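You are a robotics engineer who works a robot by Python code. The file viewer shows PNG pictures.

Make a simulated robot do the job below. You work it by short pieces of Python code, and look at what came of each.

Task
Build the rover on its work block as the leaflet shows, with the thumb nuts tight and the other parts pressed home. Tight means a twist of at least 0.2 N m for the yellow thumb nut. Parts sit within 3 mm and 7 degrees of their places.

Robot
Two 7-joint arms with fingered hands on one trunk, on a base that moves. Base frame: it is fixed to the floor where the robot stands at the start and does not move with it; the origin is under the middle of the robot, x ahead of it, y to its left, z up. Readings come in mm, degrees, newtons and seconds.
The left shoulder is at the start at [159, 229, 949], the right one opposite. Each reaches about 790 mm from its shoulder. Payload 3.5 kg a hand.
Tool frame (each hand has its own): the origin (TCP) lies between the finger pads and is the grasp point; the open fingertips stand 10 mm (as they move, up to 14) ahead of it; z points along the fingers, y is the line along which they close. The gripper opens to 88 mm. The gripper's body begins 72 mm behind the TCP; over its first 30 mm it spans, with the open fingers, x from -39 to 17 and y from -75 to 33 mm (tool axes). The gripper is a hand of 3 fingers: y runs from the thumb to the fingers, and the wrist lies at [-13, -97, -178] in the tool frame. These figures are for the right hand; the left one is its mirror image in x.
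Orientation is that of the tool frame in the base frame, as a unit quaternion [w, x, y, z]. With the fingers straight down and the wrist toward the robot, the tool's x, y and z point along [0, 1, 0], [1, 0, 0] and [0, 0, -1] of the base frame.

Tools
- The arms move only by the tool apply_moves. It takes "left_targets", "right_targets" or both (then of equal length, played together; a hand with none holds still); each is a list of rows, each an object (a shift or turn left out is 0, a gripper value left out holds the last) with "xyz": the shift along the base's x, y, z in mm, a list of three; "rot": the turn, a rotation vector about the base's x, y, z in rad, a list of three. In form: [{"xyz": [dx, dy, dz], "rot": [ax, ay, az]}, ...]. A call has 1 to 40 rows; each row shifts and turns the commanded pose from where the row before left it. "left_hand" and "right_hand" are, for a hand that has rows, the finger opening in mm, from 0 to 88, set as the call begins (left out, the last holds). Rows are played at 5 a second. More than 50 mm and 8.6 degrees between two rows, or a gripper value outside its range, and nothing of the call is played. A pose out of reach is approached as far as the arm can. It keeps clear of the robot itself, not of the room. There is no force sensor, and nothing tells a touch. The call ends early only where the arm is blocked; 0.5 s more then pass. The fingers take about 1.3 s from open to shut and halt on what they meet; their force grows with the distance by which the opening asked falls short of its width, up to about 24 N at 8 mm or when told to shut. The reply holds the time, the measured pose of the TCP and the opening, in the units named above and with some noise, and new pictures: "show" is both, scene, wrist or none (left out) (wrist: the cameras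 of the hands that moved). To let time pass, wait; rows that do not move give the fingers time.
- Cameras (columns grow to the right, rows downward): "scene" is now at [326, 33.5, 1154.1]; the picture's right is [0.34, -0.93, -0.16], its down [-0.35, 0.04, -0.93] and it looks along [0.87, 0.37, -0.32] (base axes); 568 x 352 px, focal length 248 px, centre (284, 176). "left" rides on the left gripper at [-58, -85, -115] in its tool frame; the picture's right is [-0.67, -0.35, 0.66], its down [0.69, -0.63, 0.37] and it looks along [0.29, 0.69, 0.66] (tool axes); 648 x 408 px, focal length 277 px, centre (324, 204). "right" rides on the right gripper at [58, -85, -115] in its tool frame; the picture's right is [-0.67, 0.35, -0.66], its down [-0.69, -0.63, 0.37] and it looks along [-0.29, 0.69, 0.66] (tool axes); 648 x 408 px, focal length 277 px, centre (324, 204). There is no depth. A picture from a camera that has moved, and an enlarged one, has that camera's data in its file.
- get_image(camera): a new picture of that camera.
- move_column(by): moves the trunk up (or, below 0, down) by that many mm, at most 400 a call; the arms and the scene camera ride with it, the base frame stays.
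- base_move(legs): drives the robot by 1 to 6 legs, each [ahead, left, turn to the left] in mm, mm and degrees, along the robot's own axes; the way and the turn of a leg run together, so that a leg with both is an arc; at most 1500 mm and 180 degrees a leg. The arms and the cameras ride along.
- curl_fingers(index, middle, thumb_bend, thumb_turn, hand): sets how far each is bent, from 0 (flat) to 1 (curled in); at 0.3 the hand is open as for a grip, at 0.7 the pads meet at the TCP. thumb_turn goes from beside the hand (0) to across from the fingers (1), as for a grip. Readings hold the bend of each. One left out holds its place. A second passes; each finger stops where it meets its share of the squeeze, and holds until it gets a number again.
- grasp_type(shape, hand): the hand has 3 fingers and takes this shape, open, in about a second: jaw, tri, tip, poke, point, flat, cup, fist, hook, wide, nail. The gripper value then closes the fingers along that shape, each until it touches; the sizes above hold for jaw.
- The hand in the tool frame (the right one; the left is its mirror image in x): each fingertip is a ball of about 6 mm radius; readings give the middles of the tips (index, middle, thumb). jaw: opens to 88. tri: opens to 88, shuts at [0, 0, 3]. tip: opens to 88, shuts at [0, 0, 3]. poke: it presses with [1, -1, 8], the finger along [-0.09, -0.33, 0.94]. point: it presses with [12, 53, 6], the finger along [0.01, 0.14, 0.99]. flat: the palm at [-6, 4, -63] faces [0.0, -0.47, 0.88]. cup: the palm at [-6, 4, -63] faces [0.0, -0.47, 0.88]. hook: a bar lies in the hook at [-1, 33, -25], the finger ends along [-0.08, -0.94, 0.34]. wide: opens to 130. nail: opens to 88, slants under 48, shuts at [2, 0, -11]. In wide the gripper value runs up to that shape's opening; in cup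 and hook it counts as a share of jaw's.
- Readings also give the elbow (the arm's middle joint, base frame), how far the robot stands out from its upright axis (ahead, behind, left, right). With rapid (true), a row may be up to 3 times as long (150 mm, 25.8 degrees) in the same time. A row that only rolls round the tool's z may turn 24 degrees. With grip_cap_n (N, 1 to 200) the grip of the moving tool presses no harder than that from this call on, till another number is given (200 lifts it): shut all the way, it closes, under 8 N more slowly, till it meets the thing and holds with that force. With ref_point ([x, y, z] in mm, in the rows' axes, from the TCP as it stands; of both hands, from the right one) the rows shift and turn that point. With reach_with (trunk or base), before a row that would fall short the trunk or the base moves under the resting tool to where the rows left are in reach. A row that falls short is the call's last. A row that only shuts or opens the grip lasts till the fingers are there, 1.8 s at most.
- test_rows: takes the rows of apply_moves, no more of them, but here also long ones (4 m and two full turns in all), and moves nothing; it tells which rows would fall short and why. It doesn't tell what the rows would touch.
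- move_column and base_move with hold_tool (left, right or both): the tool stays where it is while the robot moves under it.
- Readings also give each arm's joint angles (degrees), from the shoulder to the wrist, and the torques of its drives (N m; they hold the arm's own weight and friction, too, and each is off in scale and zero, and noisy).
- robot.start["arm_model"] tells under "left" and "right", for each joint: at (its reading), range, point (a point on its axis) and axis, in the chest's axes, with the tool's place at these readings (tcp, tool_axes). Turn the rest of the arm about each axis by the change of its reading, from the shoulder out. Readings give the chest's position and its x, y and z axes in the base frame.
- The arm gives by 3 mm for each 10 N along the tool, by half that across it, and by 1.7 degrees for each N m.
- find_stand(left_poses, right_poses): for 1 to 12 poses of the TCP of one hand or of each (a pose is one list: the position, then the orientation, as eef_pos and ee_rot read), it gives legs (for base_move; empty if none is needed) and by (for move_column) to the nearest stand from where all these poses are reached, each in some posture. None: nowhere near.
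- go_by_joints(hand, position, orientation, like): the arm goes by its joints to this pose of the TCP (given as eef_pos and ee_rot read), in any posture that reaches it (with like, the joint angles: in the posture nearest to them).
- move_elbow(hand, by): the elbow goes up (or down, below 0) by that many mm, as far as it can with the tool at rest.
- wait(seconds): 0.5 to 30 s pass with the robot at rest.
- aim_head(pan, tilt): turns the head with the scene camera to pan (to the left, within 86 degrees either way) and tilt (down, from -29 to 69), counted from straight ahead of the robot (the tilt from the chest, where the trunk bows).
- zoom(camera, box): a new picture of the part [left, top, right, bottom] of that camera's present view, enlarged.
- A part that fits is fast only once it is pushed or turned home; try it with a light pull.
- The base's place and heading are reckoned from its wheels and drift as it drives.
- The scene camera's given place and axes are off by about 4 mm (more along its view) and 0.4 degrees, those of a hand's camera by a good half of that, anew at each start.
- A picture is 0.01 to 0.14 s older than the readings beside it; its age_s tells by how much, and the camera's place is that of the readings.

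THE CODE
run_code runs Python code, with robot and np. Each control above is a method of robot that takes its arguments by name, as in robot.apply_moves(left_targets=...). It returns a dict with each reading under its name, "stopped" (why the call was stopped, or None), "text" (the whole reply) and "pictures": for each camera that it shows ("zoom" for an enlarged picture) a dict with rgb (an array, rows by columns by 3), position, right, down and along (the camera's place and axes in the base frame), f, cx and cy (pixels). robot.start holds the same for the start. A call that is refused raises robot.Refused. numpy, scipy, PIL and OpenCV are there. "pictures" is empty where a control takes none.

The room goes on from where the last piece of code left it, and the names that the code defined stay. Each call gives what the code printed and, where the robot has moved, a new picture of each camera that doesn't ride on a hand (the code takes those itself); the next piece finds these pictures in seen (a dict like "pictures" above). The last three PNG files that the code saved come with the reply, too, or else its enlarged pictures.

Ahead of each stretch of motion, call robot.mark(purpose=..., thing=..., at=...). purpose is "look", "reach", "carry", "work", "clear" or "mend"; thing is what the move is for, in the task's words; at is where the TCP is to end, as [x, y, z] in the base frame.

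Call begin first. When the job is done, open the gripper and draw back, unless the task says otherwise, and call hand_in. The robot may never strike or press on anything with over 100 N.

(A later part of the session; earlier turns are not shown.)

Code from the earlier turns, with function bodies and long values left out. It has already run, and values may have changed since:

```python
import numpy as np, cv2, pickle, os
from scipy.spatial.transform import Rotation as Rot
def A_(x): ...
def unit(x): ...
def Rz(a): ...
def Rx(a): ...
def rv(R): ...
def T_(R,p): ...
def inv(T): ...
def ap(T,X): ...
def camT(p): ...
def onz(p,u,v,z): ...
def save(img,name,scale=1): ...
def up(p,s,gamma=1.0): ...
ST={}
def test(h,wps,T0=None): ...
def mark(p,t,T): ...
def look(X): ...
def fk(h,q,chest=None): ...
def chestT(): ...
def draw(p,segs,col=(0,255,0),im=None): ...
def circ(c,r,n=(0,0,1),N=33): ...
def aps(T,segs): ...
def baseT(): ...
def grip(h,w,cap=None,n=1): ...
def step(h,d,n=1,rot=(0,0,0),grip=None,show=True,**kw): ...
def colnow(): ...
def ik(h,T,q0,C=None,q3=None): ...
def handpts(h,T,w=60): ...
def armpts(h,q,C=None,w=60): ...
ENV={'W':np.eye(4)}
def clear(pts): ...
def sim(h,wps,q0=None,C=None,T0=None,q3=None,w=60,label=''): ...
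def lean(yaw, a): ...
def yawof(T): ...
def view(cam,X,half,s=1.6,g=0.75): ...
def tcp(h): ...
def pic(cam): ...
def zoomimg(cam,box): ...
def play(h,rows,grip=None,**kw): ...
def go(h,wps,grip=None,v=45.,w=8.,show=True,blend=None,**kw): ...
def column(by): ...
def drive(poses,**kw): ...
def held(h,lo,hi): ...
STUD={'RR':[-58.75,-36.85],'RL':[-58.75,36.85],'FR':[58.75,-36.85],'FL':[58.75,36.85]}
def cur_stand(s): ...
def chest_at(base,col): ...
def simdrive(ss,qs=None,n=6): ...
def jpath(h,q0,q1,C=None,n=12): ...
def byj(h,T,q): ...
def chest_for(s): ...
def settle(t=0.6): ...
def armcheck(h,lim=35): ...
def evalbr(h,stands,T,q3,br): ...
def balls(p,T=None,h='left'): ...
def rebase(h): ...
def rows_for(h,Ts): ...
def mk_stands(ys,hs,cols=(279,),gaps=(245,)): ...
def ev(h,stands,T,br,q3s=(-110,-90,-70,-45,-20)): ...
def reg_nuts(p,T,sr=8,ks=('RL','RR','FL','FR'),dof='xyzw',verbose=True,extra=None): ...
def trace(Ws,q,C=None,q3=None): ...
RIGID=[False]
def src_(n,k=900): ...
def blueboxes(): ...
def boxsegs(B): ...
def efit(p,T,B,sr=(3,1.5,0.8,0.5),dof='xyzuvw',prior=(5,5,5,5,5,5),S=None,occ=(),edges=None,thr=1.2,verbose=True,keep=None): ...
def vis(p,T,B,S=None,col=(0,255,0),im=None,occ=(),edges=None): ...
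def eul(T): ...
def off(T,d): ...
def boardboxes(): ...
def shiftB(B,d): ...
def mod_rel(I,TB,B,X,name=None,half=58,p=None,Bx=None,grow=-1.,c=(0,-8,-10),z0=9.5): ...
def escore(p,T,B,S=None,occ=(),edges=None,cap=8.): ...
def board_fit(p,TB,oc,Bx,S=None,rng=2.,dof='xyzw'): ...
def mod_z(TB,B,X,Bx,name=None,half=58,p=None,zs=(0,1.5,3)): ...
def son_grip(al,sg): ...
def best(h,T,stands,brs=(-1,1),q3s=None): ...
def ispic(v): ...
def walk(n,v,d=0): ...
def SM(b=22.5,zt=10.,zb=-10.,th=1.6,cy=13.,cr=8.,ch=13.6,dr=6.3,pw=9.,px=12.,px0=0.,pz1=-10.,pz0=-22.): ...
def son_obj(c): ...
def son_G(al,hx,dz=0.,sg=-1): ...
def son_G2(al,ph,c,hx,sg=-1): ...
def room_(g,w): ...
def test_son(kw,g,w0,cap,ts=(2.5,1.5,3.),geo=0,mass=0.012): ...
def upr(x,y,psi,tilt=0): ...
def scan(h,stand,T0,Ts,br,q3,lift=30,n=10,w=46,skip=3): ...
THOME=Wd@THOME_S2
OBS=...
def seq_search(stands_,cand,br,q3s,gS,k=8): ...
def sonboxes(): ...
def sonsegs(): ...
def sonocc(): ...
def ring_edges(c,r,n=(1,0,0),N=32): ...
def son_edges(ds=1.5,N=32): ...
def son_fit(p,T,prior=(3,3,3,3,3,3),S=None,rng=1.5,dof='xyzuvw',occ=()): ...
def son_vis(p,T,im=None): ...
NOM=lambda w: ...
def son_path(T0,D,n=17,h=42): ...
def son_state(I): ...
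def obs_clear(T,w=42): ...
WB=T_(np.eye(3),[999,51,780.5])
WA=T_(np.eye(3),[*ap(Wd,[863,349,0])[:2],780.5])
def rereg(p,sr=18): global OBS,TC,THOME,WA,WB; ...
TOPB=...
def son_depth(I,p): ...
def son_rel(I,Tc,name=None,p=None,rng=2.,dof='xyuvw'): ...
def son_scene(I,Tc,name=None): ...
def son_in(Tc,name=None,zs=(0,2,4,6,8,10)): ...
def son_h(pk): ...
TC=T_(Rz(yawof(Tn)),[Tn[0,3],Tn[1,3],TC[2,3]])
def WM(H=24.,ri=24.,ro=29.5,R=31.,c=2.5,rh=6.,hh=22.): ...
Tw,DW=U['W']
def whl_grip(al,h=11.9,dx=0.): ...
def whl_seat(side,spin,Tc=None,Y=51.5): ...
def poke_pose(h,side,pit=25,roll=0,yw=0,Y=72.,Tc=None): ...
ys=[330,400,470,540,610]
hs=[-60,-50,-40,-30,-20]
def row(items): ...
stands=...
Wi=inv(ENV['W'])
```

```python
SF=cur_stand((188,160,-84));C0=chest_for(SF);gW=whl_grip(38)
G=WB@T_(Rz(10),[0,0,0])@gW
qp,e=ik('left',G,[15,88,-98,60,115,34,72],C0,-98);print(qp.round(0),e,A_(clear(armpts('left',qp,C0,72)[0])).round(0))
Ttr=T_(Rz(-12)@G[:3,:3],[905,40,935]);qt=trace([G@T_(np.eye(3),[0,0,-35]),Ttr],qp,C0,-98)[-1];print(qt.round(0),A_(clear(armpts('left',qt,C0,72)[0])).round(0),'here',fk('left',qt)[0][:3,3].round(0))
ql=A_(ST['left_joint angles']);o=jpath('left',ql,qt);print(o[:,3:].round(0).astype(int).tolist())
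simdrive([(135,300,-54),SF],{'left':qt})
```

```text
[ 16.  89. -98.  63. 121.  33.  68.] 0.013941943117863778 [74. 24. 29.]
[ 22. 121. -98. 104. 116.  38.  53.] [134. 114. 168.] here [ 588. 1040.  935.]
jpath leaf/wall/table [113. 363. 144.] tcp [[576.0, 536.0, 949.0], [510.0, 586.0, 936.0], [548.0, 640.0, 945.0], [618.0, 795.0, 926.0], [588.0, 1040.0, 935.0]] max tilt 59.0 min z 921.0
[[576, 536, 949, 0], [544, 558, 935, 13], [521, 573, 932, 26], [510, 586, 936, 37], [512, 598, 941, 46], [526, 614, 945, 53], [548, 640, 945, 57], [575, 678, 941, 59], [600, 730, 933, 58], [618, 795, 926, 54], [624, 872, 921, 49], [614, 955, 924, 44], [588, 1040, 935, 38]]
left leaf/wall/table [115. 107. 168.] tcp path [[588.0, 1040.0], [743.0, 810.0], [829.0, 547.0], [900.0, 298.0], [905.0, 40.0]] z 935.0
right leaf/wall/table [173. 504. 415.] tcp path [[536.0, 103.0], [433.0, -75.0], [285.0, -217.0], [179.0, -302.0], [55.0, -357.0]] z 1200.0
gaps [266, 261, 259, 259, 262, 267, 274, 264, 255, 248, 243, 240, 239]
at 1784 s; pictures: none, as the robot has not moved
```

```python
mark('reach','wheel',G)
byj('left',fk('left',qt)[0],qt)
r=drive([(135,300,-54),SF]);armcheck('left');print(r['left_eef_pos'],r['left_joint angles'])
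settle(0.3);tcp('left');rebase('left')
ph=up(pic('left'),1.5,0.8);save(draw(ph,[ap(WB,WM(**DW)[k]) for k in ('i','b')]),'a.png')
```

```text
left at [ 588.6 1039.5  935.8] e [ 0.7 -0.1  0.8] [-0.2  0.  -0.1] w 24.0 q [ 19. 122. -96. 104. 114.  39.  55.] sw 82 t 1788.7 
t 1792.7 base [180.2, 168.9, -84.3] chest [180.2, 171.2, 1200.7] trunk [-277.0, 178.0] stopped None []
took 4.0 stands out [546.0, 256.0, 757.0, 548.0]
 sw 82 clear [131. 125. 169.]
[898.4, 28.5, 934.2] [18.7, 121.8, -96.2, 104.1, 113.9, 39.3, 55.3]
at 1793 s; pictures: scene, a.png
```

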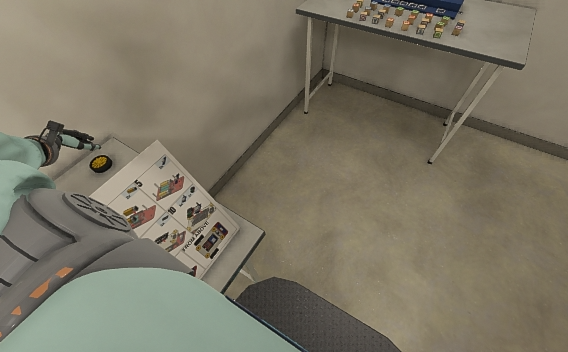

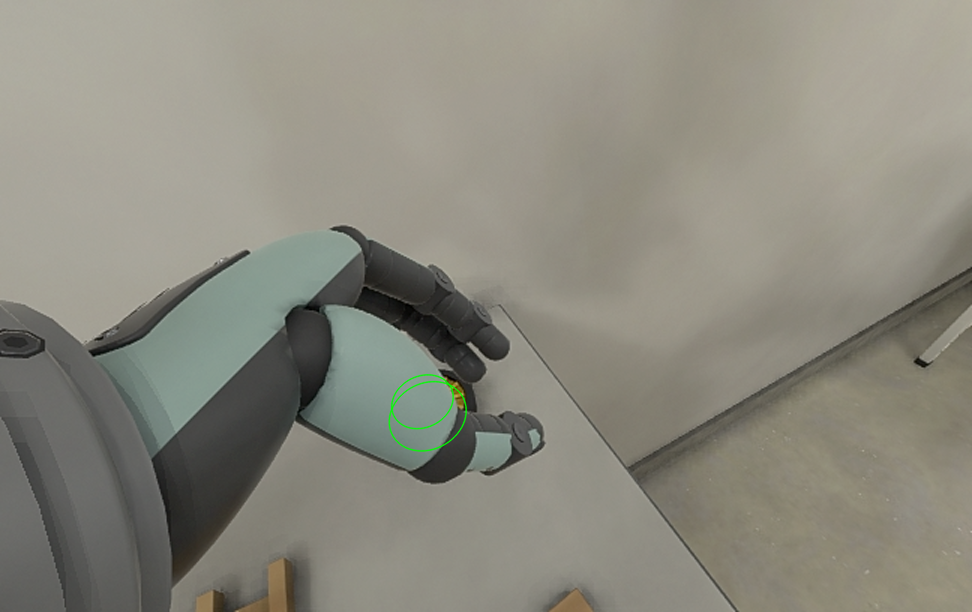

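```python
code10='''
def whl_edges(N=72,back=False):
    E=[ring_edges([0,0,22.],22.9,(0,0,1),N),ring_edges([0,0,20.2],5.9,(0,0,1),24)]
    return np.vstack([e[0] for e in E]),np.vstack([e[1] for e in E])
def whl_sil(T,o,N=72):
    """edges of the wheel that show from o: the rim, the hub cap and the outline"""
    c=ap(inv(T),o);P=[];D=[];prof=[(28.1,0.),(29.9,3.),(29.9,19.),(28.1,22.)]
    a=np.linspace(0,2*np.pi,N,endpoint=False);u=np.c_[np.cos(a),np.sin(a),0*a];t=np.c_[-np.sin(a),np.cos(a),0*a];z=A_([0,0,1.])
    nr=[(0,-1),(0.857,-0.514),(1,0),(0.857,0.514),(0,1)]
    for i,(r,h) in enumerate(prof):
        X=u*r+z*h;f=[((u*nr[k][0]+z*nr[k][1])*(c-X)).sum(1)>0 for k in (i,i+1)];k=f[0]!=f[1];P.append(X[k]);D.append(t[k])
    d=np.hypot(c[0],c[1])
    if d>32:
        for s in (1,-1):
            b=np.arctan2(c[1],c[0])+s*np.arccos(29.9/d)
            for h in np.arange(4,19,2.): P.append(A_([[29.9*np.cos(b),29.9*np.sin(b),h]]));D.append(z[None])
    if c[2]>24:
        P.append(u*22.9+z*22);D.append(t);X=u[::3]*5.9+z*20.2;Y=X+(c-X)*((22-20.2)/(c[2]-20.2));k=np.hypot(Y[:,0],Y[:,1])<22;P.append(X[k]);D.append(t[::3][k])
    elif c[2]<-2: P.append(u*22.9);D.append(t)
    return np.vstack(P),np.vstack(D)
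def hand_balls(h='left',T=None,grow=0.8):
    T=tcp(h) if T is None else T;s=1 if h=='left' else -1;t=A_(ST[h+'_fingertips']);o=[]
    for i in range(3):
        if i<2: K=[(t[i],6.3),(t[i]+[0,8,-25],8.5),(A_([t[i][0],0.55*t[i][1]+16,-45]),10),(A_([t[i][0],18,-68]),11)]
        else: K=[(t[i],7.),(t[i]+[0,-3,-18],8.5),(A_([0,0.5*t[i][1]-22,-45]),12),(A_([5*s,-48,-75]),22),(A_([10*s,-60,-105]),28)]
        for (a,r),(b,q) in zip(K,K[1:]):
            for f in np.linspace(0,1,6): o.append(np.r_[ap(T,a+(b-a)*f),r+(q-r)*f+grow])
    return A_(o)
def whl_fit(p,T,prior=(3,3,3,3,3,1),dof='xyzuv',rng=1.5,S=None,occ=()):
    S=hand_balls() if S is None else S;Ce=camT(p)[:3,:3];o=camT(p)[:3,3];R=[]
    for a,b in ((0,0),(1,0),(-1,0),(0,1),(0,-1),(1,1),(-1,-1),(1,-1),(-1,1))[:9 if rng>2 else 5]:
        d=(Ce[:,0]*a+Ce[:,1]*b)*rng
        if 'z' not in dof: d=d-T[:3,2]*(d@T[:3,2])
        T0=off(T,d);E=whl_sil(T0,o);T1=efit(p,T0,[],sr=(2.5,1.2,0.7),thr=1.5,S=S,dof=dof,prior=prior,edges=E,occ=occ,verbose=False)[0];R.append((T1,escore(p,T1,[],S,occ,edges=whl_sil(T1,o))))
    T1,s=max(R,key=lambda a:a[1]);T1,n=efit(p,T1,[],sr=(0.7,0.45),S=S,dof=dof,prior=prior,edges=whl_sil(T1,o),occ=occ,verbose=False);return T1,n,round(float(s),1)
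def whl_vis(p,T,im=None,S=None,occ=(),col=(0,255,0)): return vis(p,T,[],hand_balls() if S is None else S,col,im=im,edges=whl_sil(T,camT(p)[:3,3],144),occ=occ)
'''
open('lib25.py','a').write(code10);exec(code10)
p=view('scene',WB[:3,3]+[0,0,12],60,s=1.6,g=0.7);c=onz(pic('scene'),101,161,800);print(c)
T1,n,s=whl_fit(p,T_(np.eye(3),[c[0],c[1],779.3]),dof='xy',rng=3,prior=(9,9,1,1,1,1));print(T1[:3,3],WB[:3,3],n,s);save(whl_vis(p,T1),'a.png')
z1=zoomimg('scene',[178,214,248,258]);save(up(z1,1.8,0.8),'b.png')
```

```text
[997.32  41.85 800.  ]
[998.1   47.87 779.3 ] [1000.01   56.99  780.5 ] 177 7.5
at 1793 s; pictures: a.png, b.png
```

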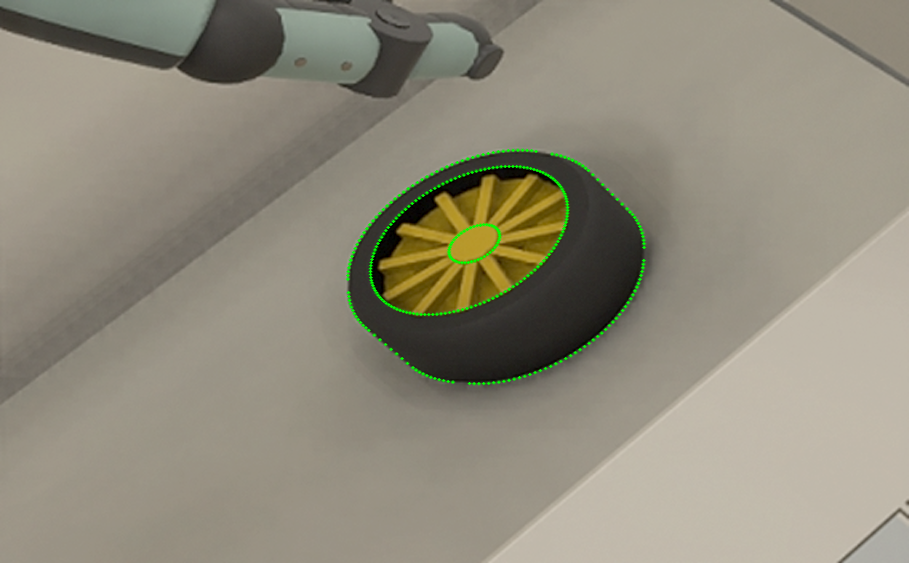

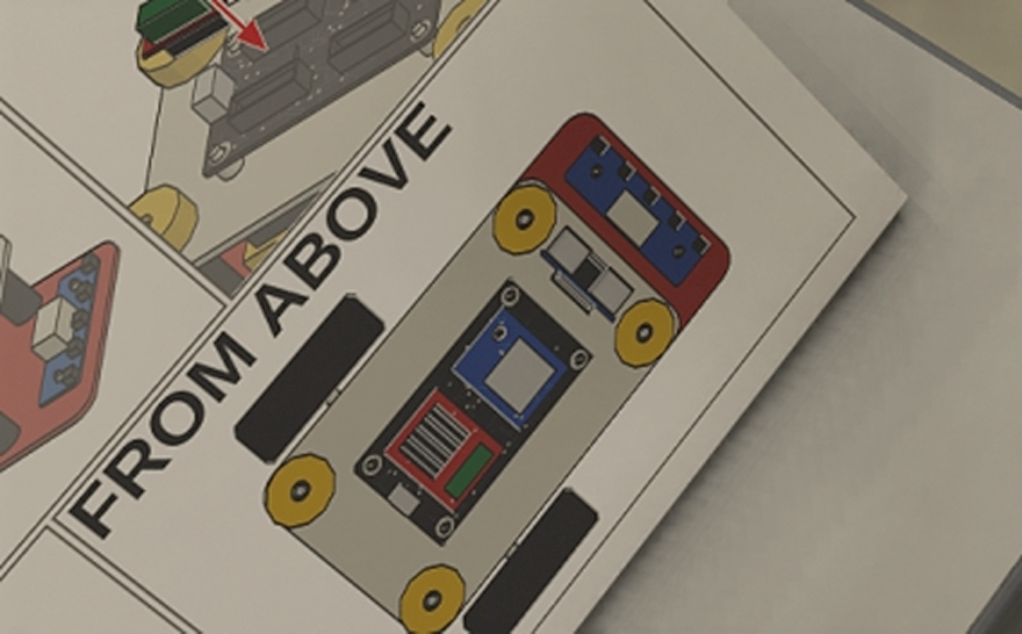

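```python
Hm=cv2.getPerspectiveTransform(np.float32([(524,218),(643,333),(299,490),(432,600)]),np.float32([STUD['FL'],STUD['FR'],STUD['RL'],STUD['RR']]))
print(cv2.perspectiveTransform(np.float32([[(380,333),(278,460),(345,297),(238,425),(563,492),(467,612),(596,520),(334,397),(512,550)]]),Hm)[0].round(1).tolist())
d=T1[:3,3]-WB[:3,3];d[2]=0;Wd=T_(np.eye(3),d);ENV['W']=Wd@ENV['W'];TC=Wd@TC;THOME=Wd@THOME;WA=Wd@WA;WB=Wd@WB;OBS=[(tuple(ap(Wd,[*c,0])[:2]),r,z) for c,r,z in OBS]
G=WB@T_(Rz(10),[0,0,0])@gW;Gp=G@T_(np.eye(3),[0,0,-42])
W=[off(Gp,[-22,0,40]),Gp];sim('left',W+[G],w=72);test('left',W+[G])
go('left',W,grip=74,v=36,grip_cap_n=200);rebase('left');armcheck('left',25)
p=view('left',WB[:3,3]+[0,0,12],66,s=1.6,g=0.7)
T1,n,s=whl_fit(p,WB,dof='xyz',rng=3,prior=(6,6,1.5,1,1,1));print(T1[:3,3],n,s);save(draw(p,balls(p),(255,255,0),whl_vis(p,T1)),'a.png')
```

```text
[[-3.0999999046325684, 52.5], [-55.70000076293945, 51.29999923706055], [-2.0, 73.0], [-55.29999923706055, 72.5], [-2.0, -53.20000076293945], [-54.400001525878906, -52.5], [-1.600000023841858, -73.4000015258789], [-28.700000762939453, 50.20000076293945], [-28.600000381469727, -51.20000076293945]]
 q [ 13. 106. -96.  84. 123.  38.  62.] err 0 margin 33(j2) leaf/wall/table [128.  48. 102.] elbow [ 719.  175. 1254.]
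 q [ 12.  97. -96.  71. 119.  36.  69.] err 0 margin 45(j5) leaf/wall/table [97. 26. 62.] elbow [ 725.  170. 1205.]
 q [ 15.  90. -96.  63. 122.  32.  68.] err 0 margin 42(j5) leaf/wall/table [73. 24. 29.] elbow [ 724.  159. 1168.]
every row is in reach
left fingertips at the last pose, as now bent (base frame): [[1016.0, 46.0, 797.0], [1014.0, 56.0, 788.0], [979.0, 44.0, 793.0]]
left at [993.6  74.  828.3] e [ 0.8 -0.6 -0.8] [-0.1  0.4  0. ] w 75.4 q [ 13.  97. -98.  71. 118.  36.  71.] elb [ 722.  165. 1206.] t 1794.3
 sw 90 clear [97. 32. 62.]
[997.16  49.02 779.14] 164 7.5
at 1794 s; pictures: scene, a.png
```

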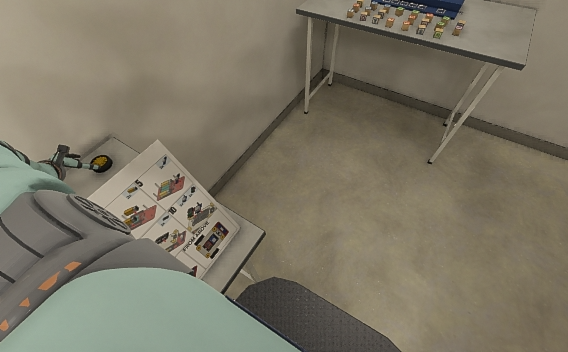

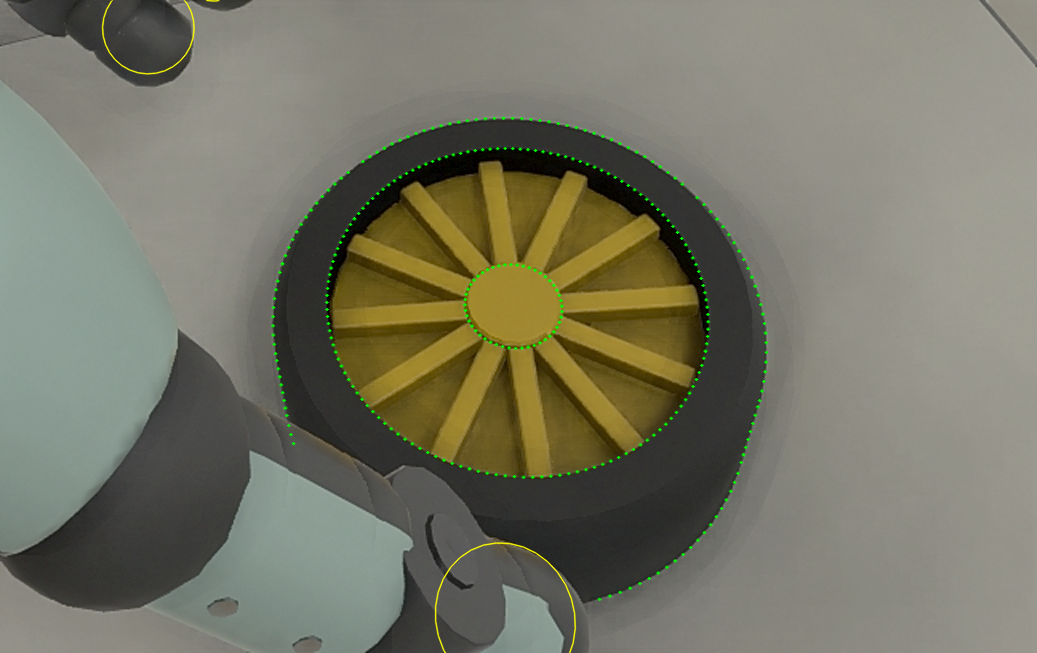

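```python
WB=T_(Rz(10),T1[:3,3]);gW=whl_grip(38,12.2,-1.);G=WB@gW
go('left',[G@T_(np.eye(3),[0,0,-16]),G@T_(np.eye(3),[0,0,-1.0])],v=13);rebase('left');armcheck('left',25)
p=view('left',WB[:3,3]+[0,0,12],60,s=1.6,g=0.7)
T1,n,s=whl_fit(p,WB,dof='xyz',rng=2,prior=(4,4,2,1,1,1));print(T1[:3,3],n,s);save(draw(p,balls(p),(255,255,0),whl_vis(p,T1)),'a.png');WB=T1
print('tips',ap(inv(T1)@tcp('left'),A_(ST['left_fingertips'])).round(1).tolist(),ST['left_fingertips'])
```

```text
left at [997.1  49.5 795.2] e [-1.  -0.5  0.5] [-0.1 -0.3 -0.3] w 75.4 q [ 15.  90. -97.  64. 121.  34.  68.] elb [ 720.  156. 1169.] t 1795.5
 sw 88 clear [74. 33. 31.]
[997.33  48.15 778.21] 133 6.0
tips [[42.5, -3.6, 17.6], [42.1, 6.8, 8.9], [-44.6, 0.0, 14.6]] [[-5.1, 43.6, 2.5], [8.4, 43.2, 2.9], [-0.4, -43.5, 2.6]]
at 1796 s; pictures: scene, a.png
```

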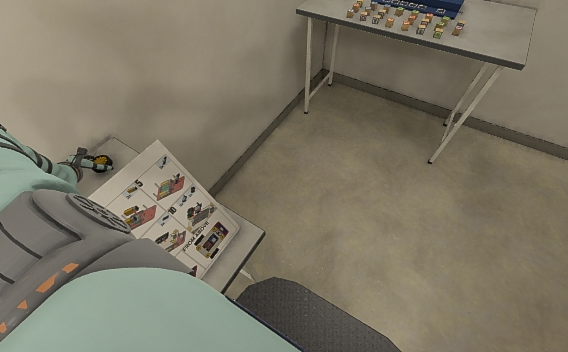

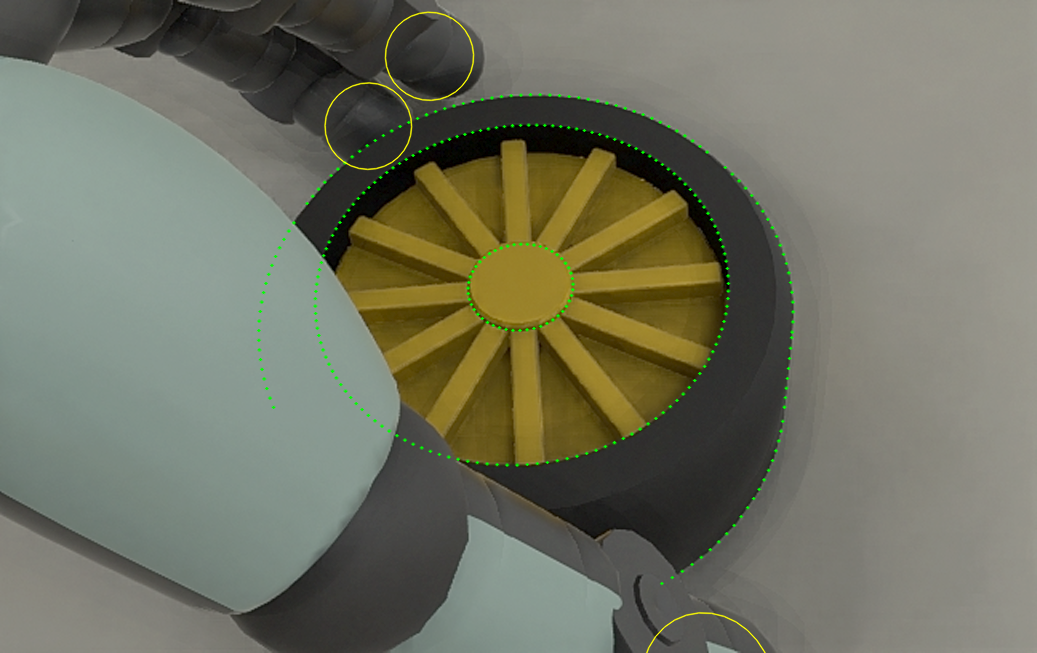

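```python
_hb=hand_balls
def hand_balls(h='left',T=None,grow=0.8):
    T=tcp(h) if T is None else T;t=A_(ST[h+'_fingertips'])[2]
    return np.vstack([_hb(h,T,grow),[np.r_[ap(T,[0,0.4*t[1]-30,z]),r] for z,r in ((-52,15),(-62,19),(-72,22))]])
step('left',WB[:3,:3]@A_([1.5,-2.0,-0.7]),1,grip=0,show=False,grip_cap_n=6);grip('left',0,6)
RIGID[0]=True
def whl_in(I,name=None,rng=1.5,dof='xyzuv',half=60):
    T=tcp('left');p=view('left',ap(T@I,[0,0,12]),half,s=1.6,g=0.7);T1,n,s=whl_fit(p,T@I,rng=rng,dof=dof,prior=(2,2,2,3,3,1));I1=inv(T)@T1
    print('t %.1f n %d %.1f tips'%(ST['t'],n,s),ap(inv(I1),A_(ST['left_fingertips'])).round(1).tolist(),'axis in tool',I1[:3,2].round(3),'w',ST['left_gripper_width'])
    if name: save(draw(p,balls(p),(255,255,0),whl_vis(p,T1)),name)
    return I1,p
IW,p=whl_in(inv(tcp('left'))@WB,'b.png',2.5)
held('left',52,62);mark('carry','wheel',whl_seat(-1,22)@inv(IW))
step('left',[0,0,14],2,show=False)
IW,p=whl_in(IW,'a.png')
T=tcp('left');Tt=T_(Rz(-12)@T[:3,:3],[890,50,900]);q=sim('left',[off(T,[-20,0,30]),Tt],w=60)
SW=cur_stand((150,495,-35));simdrive([(138,325,-60),SW],{'left':q})
```

```text
width 55.8 tips [[-5.0, 30.8, 4.1], [9.1, 31.6, 3.3], [0.3, -35.2, 3.2]] pos [997.6, 48.9, 795.3] None
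t 1797.0 n 120 6.7 tips [[33.4, -7.3, 15.5], [34.2, 4.3, 7.4], [-32.6, -2.5, 12.4]] axis in tool [-0.62  0.01 -0.79] w 55.8
t 1797.8 n 120 6.7 tips [[33.8, -7.2, 15.5], [34.7, 4.4, 7.3], [-32.1, -2.4, 12.0]] axis in tool [-0.6   0.02 -0.8 ] w 54.8
 q [ 17. 100. -97.  77. 127.  35.  60.] err 0 margin 37(j5) leaf/wall/table [109.  50.  71.] elbow [ 723.  165. 1222.]
 q [ 15. 116. -97. 103. 114.  47.  51.] err 0 margin 31(j2) leaf/wall/table [116.  91. 102.] elbow [ 704.  181. 1304.]
left leaf/wall/table [103. 120. 133.] tcp path [[890.0, 50.0], [886.0, 282.0], [834.0, 509.0], [785.0, 742.0], [686.0, 958.0]] z 900.0
right leaf/wall/table [225. 596. 415.] tcp path [[42.0, -356.0], [143.0, -293.0], [229.0, -210.0], [353.0, -93.0], [449.0, 48.0]] z 1199.0
gaps [235, 236, 239, 243, 249, 257, 267, 261, 256, 253, 252, 254, 258]
at 1798 s; pictures: scene, b.png, a.png
```

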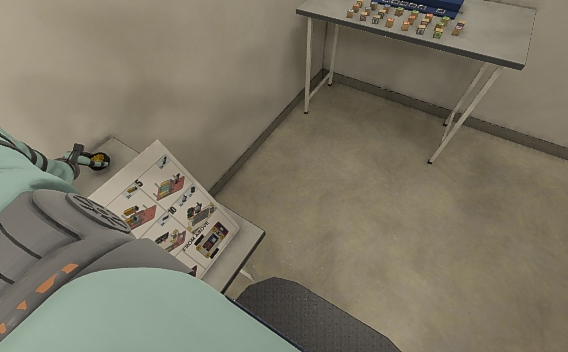

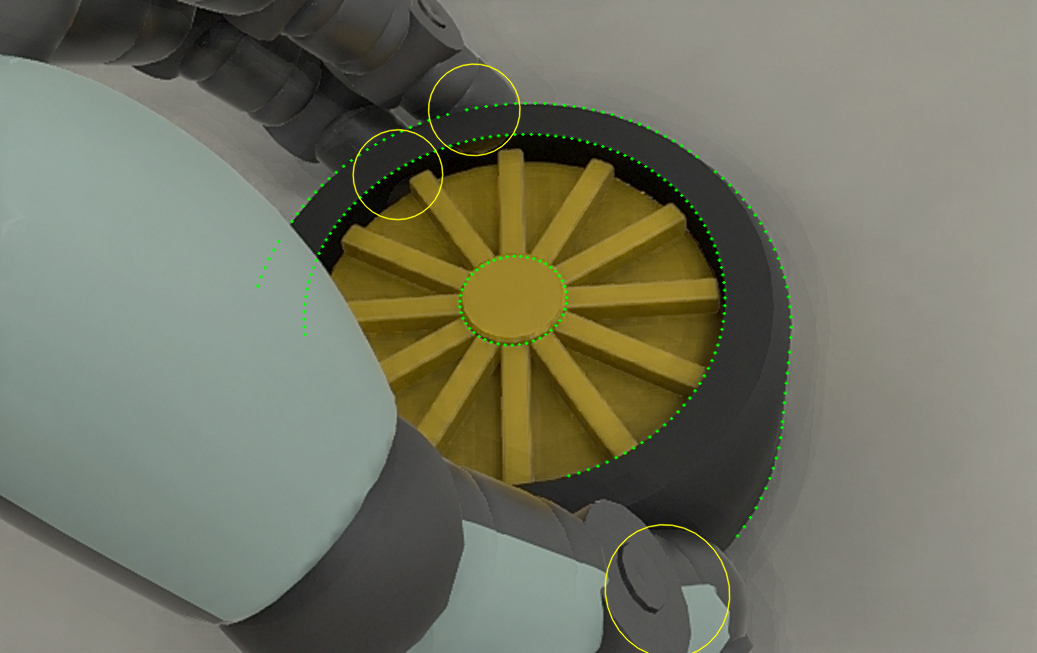

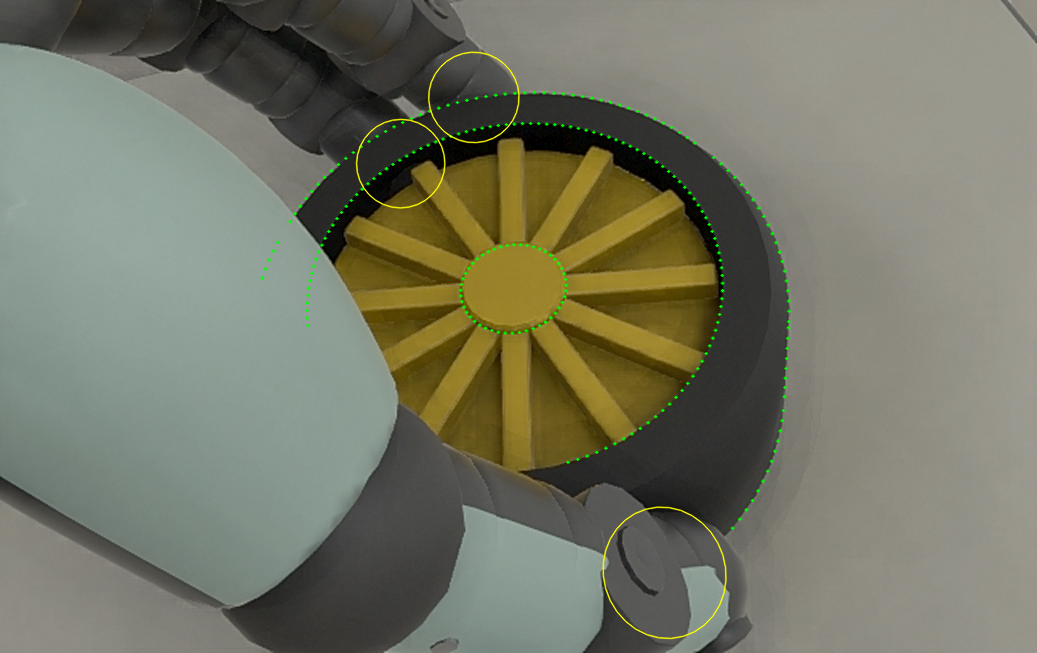

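```python
Tt=T_(Rz(-12)@T[:3,:3],[895,50,865]);go('left',[off(T,[-25,0,25]),Tt],v=40);armcheck('left',40)
r=drive([(138,325,-60),SW]);print(r['left_gripper_width']);held('left',50,62)
r=look([520,600,800])
ps=view('scene',ap(TC,[5,0,35]),130,g=0.85);save(ps,'b.png');Wd_=rereg(ps);PS5=ps
tcp('left');IW,p=whl_in(IW,'a.png')
ql=A_(ST['left_joint angles']);print(ql,colnow(),tcp('left')[:3,3])
Cn=baseT()@chest_at((0,0,0),272)
for sp in (15,25):
  for q3 in (-90,-70):
    Tp=whl_seat(-1,sp,Y=80)@inv(IW);q1,e=ik('left',Tp,[0,62,q3,121,77,71,-129],Cn,q3);print(sp,q1.round(0),round(e,1));o=jpath('left',ql,q1,Cn)
```

```text
left at [895.2  50.4 865.8] e [0.5 1.1 2.2] [-0.1 -0.2  0.1] w 54.7 q [ 14. 110. -98.  98. 114.  50.  51.] elb [ 716.  173. 1274.] t 1799.2
 sw 89 clear [108. 127. 101.]
t 1802.7 base [133.4, 493.1, -34.4] chest [132.7, 495.9, 1200.6] trunk [-277.0, 178.0] stopped None []
took 3.5 stands out [545.0, 261.0, 764.0, 546.0]
54.6
['nRL', 'nRR', 'nFL', 'nFR']
C [555.08 548.45 810.44] [  0.     0.   -85.71] sd [0.25 0.76 1.2  0.2 ] 
 rms 0.11 [('s0.nFL', 0.14), ('s0.nRL', 0.12), ('s0.nRR', 0.09)] cam dev [0.]
t 1803.9 n 118 6.9 tips [[33.1, -7.0, 16.1], [34.4, 4.5, 7.5], [-33.0, -2.9, 13.2]] axis in tool [-0.59  0.02 -0.8 ] w 54.6
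[ 13.8 110.  -97.7  98.1 113.7  49.9  50.7] 237.0 [685.74 964.76 866.6 ]
15 [   6.   63.  -90.  123.   79.   87. -144.] 0.0
jpath leaf/wall/table [164. 309.   6.] tcp [[680.0, 965.0, 910.0], [614.0, 853.0, 819.0], [549.0, 748.0, 775.0], [496.0, 650.0, 777.0], [458.0, 568.0, 821.0]] max tilt 55.0 min z 770.0
15 [ -11.   61.  -70.  123.   80.   71. -141.] 0.1
jpath leaf/wall/table [164. 309.  -2.] tcp [[680.0, 965.0, 910.0], [605.0, 847.0, 810.0], [530.0, 740.0, 763.0], [479.0, 643.0, 769.0], [458.0, 568.0, 821.0]] max tilt 55.0 min z 760.0
25 [   4.   62.  -90.  118.   67.   90. -132.] 0.0
jpath leaf/wall/table [166. 309.   3.] tcp [[680.0, 965.0, 910.0], [617.0, 854.0, 820.0], [552.0, 749.0, 776.0], [498.0, 650.0, 777.0], [458.0, 568.0, 821.0]] max tilt 58.0 min z 771.0
25 [ -12.   60.  -70.  118.   67.   73. -126.] 0.1
jpath leaf/wall/table [166. 309.  -4.] tcp [[680.0, 965.0, 910.0], [609.0, 847.0, 812.0], [535.0, 739.0, 765.0], [482.0, 641.0, 770.0], [458.0, 568.0, 821.0]] max tilt 58.0 min z 761.0
at 1804 s; pictures: scene, b.png, a.png
```

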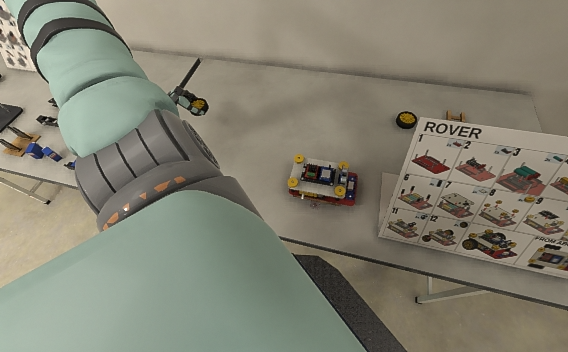

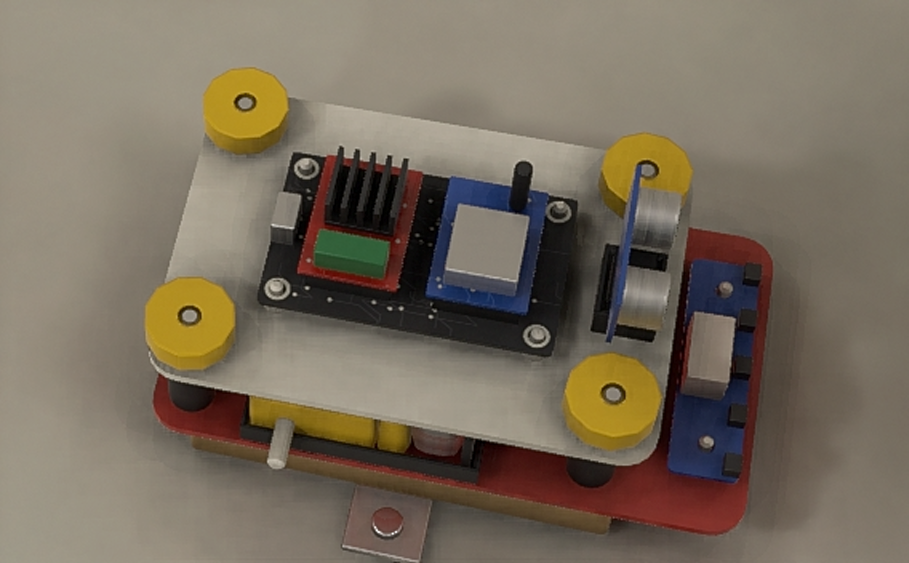

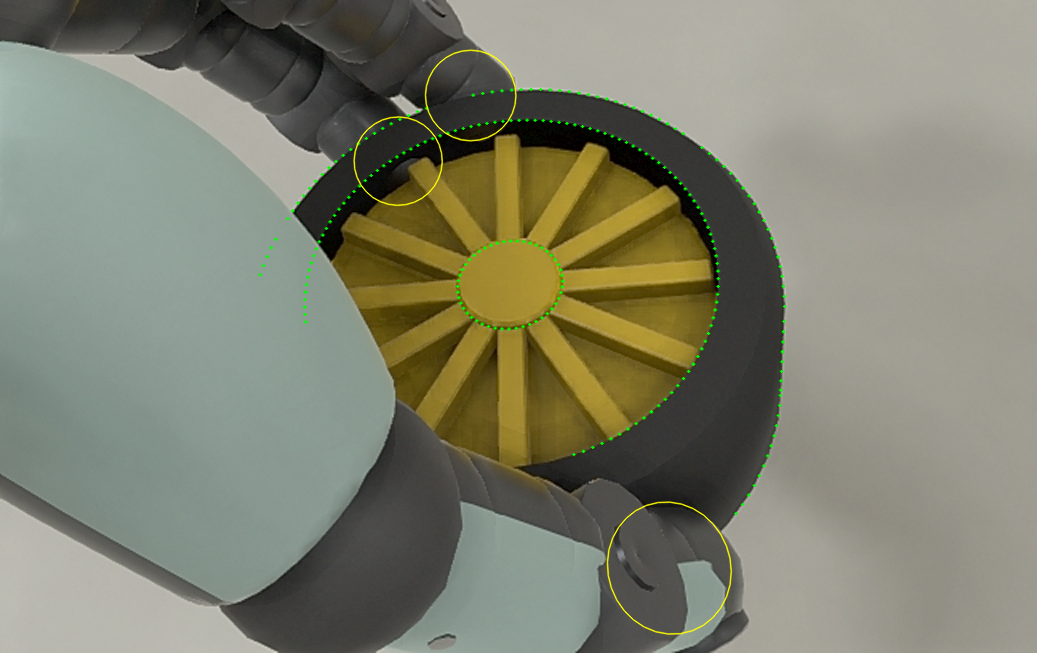

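```python
column(35);T0=tcp('left');ql=A_(ST['left_joint angles'])
SPIN=22
Tp=whl_seat(-1,SPIN,Y=76)@inv(IW);q1,e=ik('left',Tp,[0,62,-85,121,70,85,-132],None,-85);print(q1.round(0),e,np.degrees(np.linalg.norm(rv(Tp[:3,:3]@T0[:3,:3].T))))
def via_path(T0,T1,Rmid,Pm,n):
    from scipy.interpolate import CubicSpline
    from scipy.spatial.transform import RotationSpline
    P=np.vstack([T0[:3,3],Pm,T1[:3,3]]);cs=CubicSpline(np.linspace(0,1,len(P)),P,bc_type='natural')
    Rs=[T0[:3,:3]]+list(Rmid)+[T1[:3,:3]];rs=RotationSpline(np.linspace(0,1,len(Rs)),Rot.from_matrix(Rs))
    w=np.r_[0.45,0.85,np.ones(n-4),0.75,0.35];s=np.cumsum(w)/w.sum();return [T_(rs(a).as_matrix(),cs(a)) for a in s]
def rowmax(T0,W):
    Ws=[T0]+W;return max(np.linalg.norm(b[:3,3]-a[:3,3]) for a,b in zip(Ws,Ws[1:])).round(1),max(np.degrees(np.linalg.norm(rv(b[:3,:3]@a[:3,:3].T))) for a,b in zip(Ws,Ws[1:])).round(1)
Pm=[[575,850,875],[478,715,848]]
for Rmid in ([],[fk('left',ql+(q1-ql)*0.5)[0][:3,:3]]):
    W=via_path(T0,Tp,Rmid,Pm,24);print(rowmax(T0,W));q=trace(W,ql,chestT(),-92);print(q[2::3].round(0).astype(int).tolist(),min(clear(armpts('left',q_,None,60)[0])[2] for q_ in q).round(0))
    test('left',W)
print([ap(inv(TC),ap(T@IW,[0,0,11])).round(0).tolist() for T in W[-10:]])
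```

```text
col 272.0 
[   1.   63.  -85.  120.   71.   85. -135.] 0.1782514786399495 134.11310282699674
(np.float64(23.3), np.float64(6.0))
[[6, 108, -92, 107, 114, 66, 24], [2, 103, -92, 115, 102, 90, -6], [-2, 95, -92, 119, 85, 110, -38], [-5, 86, -92, 121, 67, 121, -69], [-5, 77, -92, 121, 57, 121, -94], [-3, 71, -92, 120, 56, 113, -112], [2, 66, -92, 120, 63, 100, -126], [6, 63, -92, 120, 70, 91, -136]] 35.0
every row is in reach
left fingertips at the last pose, as now bent (base frame): [[463.0, 539.0, 827.0], [471.0, 543.0, 838.0], [461.0, 602.0, 806.0]]
(np.float64(23.3), np.float64(7.5))
[[6, 109, -92, 104, 107, 58, 32], [3, 109, -92, 110, 95, 66, 11], [1, 108, -92, 118, 87, 70, -13], [0, 104, -92, 126, 85, 74, -42], [-1, 94, -92, 131, 82, 83, -75], [0, 81, -92, 130, 76, 91, -104], [3, 69, -92, 125, 71, 93, -125], [6, 63, -92, 120, 70, 91, -136]] 35.0
every row is in reach
left fingertips at the last pose, as now bent (base frame): [[463.0, 539.0, 827.0], [471.0, 543.0, 838.0], [461.0, 602.0, 806.0]]
[[-187.0, -57.0, 37.0], [-169.0, -65.0, 34.0], [-150.0, -72.0, 31.0], [-131.0, -77.0, 27.0], [-111.0, -81.0, 24.0], [-91.0, -84.0, 21.0], [-71.0, -85.0, 18.0], [-51.0, -86.0, 14.0], [-36.0, -87.0, 12.0], [-29.0, -87.0, 11.0]]
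at 1805 s; pictures: scene
```

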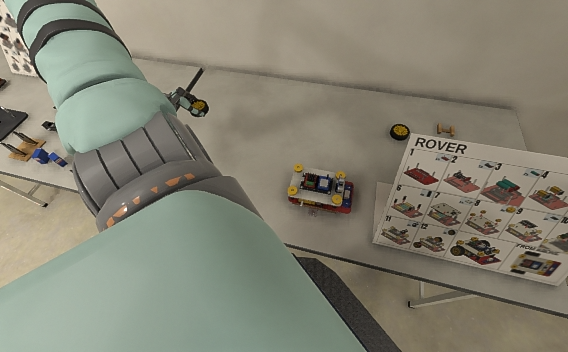

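```python
W=via_path(T0,Tp,[],Pm,19);print(rowmax(T0,W))
r=play('left',rows_for('left',W));print(r['stopped'],r['left_eef_pos'],W[-1][:3,3].round(1),A_(r['left_joint angles']).round(0));rebase('left');held('left',50,62)
IW,p=whl_in(IW,None)
p=view('left',ap(TC,[-25,-60,20]),95,s=1.7,g=0.7);PW2=p
ROV=[(-72,72,-50,50,31.4,34.4),(-72,102,-50,50,-3,0)]
def shaft_segs(side): return [A_(circ([-29.2,side*60.2,11],2.7,n=[0,1,0],N=16)),A_([[-29.2,side*46,11],[-29.2,side*60.2,11]])]
save(draw(p,aps(TC,boxsegs(ROV)+shaft_segs(-1)),(0,200,255),whl_vis(p,tcp('left')@IW)),'a.png')
ps=view('scene',ap(TC,[-29,-62,15]),60,s=1.8,g=0.7);save(draw(ps,aps(TC,shaft_segs(-1)),(0,200,255),whl_vis(ps,tcp('left')@IW)),'b.png');PW3=ps
src_('dsegs',500);src_('chsegs',600)
```

```text
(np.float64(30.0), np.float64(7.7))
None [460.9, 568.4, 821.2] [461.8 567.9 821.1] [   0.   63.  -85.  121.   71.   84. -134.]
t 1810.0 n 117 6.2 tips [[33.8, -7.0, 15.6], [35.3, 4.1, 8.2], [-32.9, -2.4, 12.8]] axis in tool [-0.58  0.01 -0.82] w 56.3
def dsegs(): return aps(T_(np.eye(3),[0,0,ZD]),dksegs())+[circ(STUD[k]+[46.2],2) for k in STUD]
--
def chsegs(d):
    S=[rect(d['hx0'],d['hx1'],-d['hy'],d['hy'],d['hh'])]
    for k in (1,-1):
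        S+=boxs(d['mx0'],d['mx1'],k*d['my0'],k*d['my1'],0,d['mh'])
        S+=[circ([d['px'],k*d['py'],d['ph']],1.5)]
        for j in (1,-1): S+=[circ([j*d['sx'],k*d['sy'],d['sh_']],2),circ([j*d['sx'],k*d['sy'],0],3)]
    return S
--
at 1810 s; pictures: scene, a.png, b.png
```

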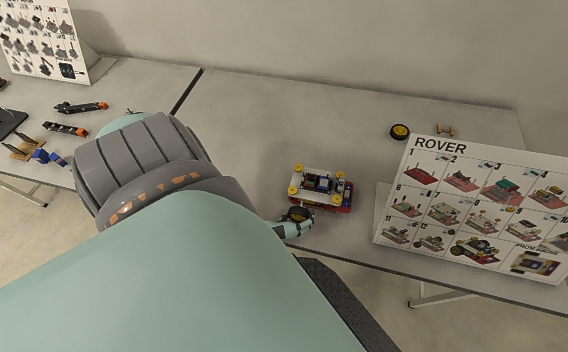

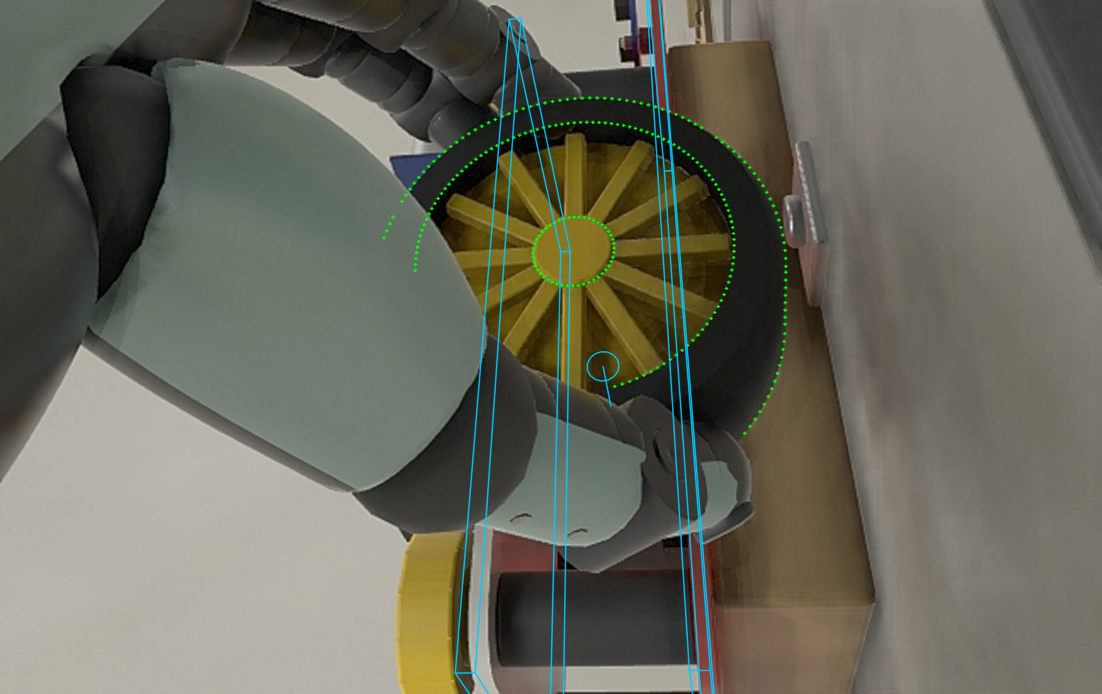

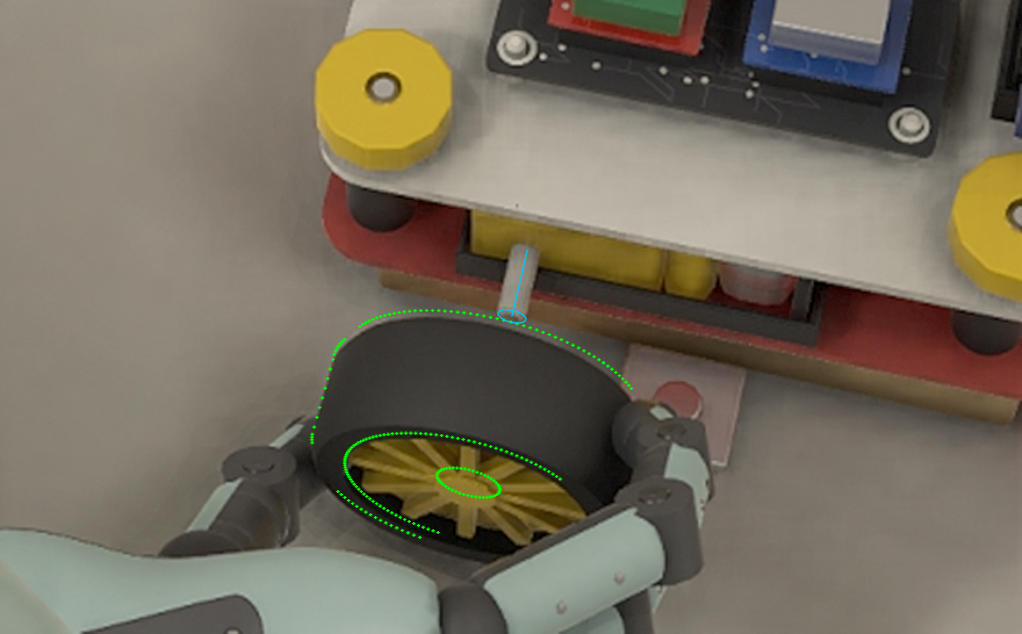

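```python
code11='''
def line_edges(a,b,ds=2.):
    a,b=A_(a),A_(b);n=max(int(np.linalg.norm(b-a)/ds),2);return a+(b-a)*np.linspace(0,1,n)[:,None],np.tile(unit(b-a),(n,1))
def cyl_edges(c0,c1,r,o,ds=1.5):
    c0,c1=A_(c0),A_(c1);a=unit(c1-c0);v=o-c0;v=v-a*(v@a);d=np.linalg.norm(v);v/=d;w=np.cross(a,v);E=[]
    for s in (1,-1): e=r*(v*r/d+s*w*np.sqrt(1-(r/d)**2));E.append(line_edges(c0+e,c1+e,ds))
    return E
def cat(E): return np.vstack([e[0] for e in E]),np.vstack([e[1] for e in E])
def side_edges(side,o):
    y=side*50.;E=[line_edges([-58,y,z],[x1,y,z]) for z,x1 in ((0,88),(-3,88),(34.4,58),(31.4,58))]
    for x in (-58.75,58.75): E+=cyl_edges([x,side*36.85,2],[x,side*36.85,29],6.,o)
    return cat(E)
def whl_balls(T):
    return A_([np.r_[ap(T,[r*np.cos(a),r*np.sin(a),11]),12.] for r,n in ((19.5,24),(8,6)) for a in np.linspace(0,2*np.pi,n,endpoint=False)])
def whl_err(E,side):
    """wheel pose in the rover frame -> mouth of the hub against the shaft's line"""
    ax=E[:3,2]*side;return A_([E[0,3]+29.2,side*E[1,3],E[2,3]-11]).round(2),np.degrees([ax[0],ax[2]]).round(1)
'''
open('lib25.py','a').write(code11);exec(code11)
Tw=tcp('left')@IW;S=np.vstack([hand_balls(),whl_balls(Tw)]);E_=side_edges(-1,ap(inv(TC),camT(PW2)[:3,3]))
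R_=[efit(PW2,off(TC,[0,dy,dz]),[],sr=(2,1.2,0.6),S=S,dof='xzu',prior=(3,3,3,0.5,1,1),edges=E_,verbose=False)[0] for dz in (-2.5,-1,0.5) for dy in (-2,0,2)];Th=max(R_,key=lambda T:escore(PW2,T,[],S,edges=E_));print(Th[:3,3],eul(Th),'hand',whl_err(inv(Th)@Tw,-1))
save(vis(PW2,Th,[],S,(0,200,255),edges=E_),'a.png')
Tsc,_=reg_nuts(PW3,TC,3,ks=('RR',),dof='xy');Tsc,nk=efit(PW3,Tsc,TOPB,sr=(1.5,0.8,0.5),dof='xyw',prior=(2,2,1,1,1,0.3))
E=inv(Th)@Tw;T2,n,s=whl_fit(PW3,Tsc@E,dof='xz',prior=(3,3,3,1,1,1),rng=1.);print(n,s,'scene',whl_err(inv(Tsc)@T2,-1))
save(draw(PW3,aps(Tsc,shaft_segs(-1)),(0,200,255),whl_vis(PW3,T2)),'b.png')
```

```text
[555.03 551.16 809.03] [  0.2   0.  -85.7] hand (array([ 2.2 , 74.87,  1.44]), array([ 0.8, -1.2]))
['nRR']
C [555.38 548.71 809.69] [  0.     0.   -85.71] sd [0.31 0.35] 
 rms 0.0 [('s0.nRR', 0.0)] cam dev [0.]
 efit n 405 good 346 d [ 0.26 -0.   -0.2 ] sd [0.02 0.02 0.05]
105 6.5 scene (array([-0.13, 76.49, -0.08]), array([ 0.8, -1.2]))
at 1810 s; pictures: a.png, b.png
```

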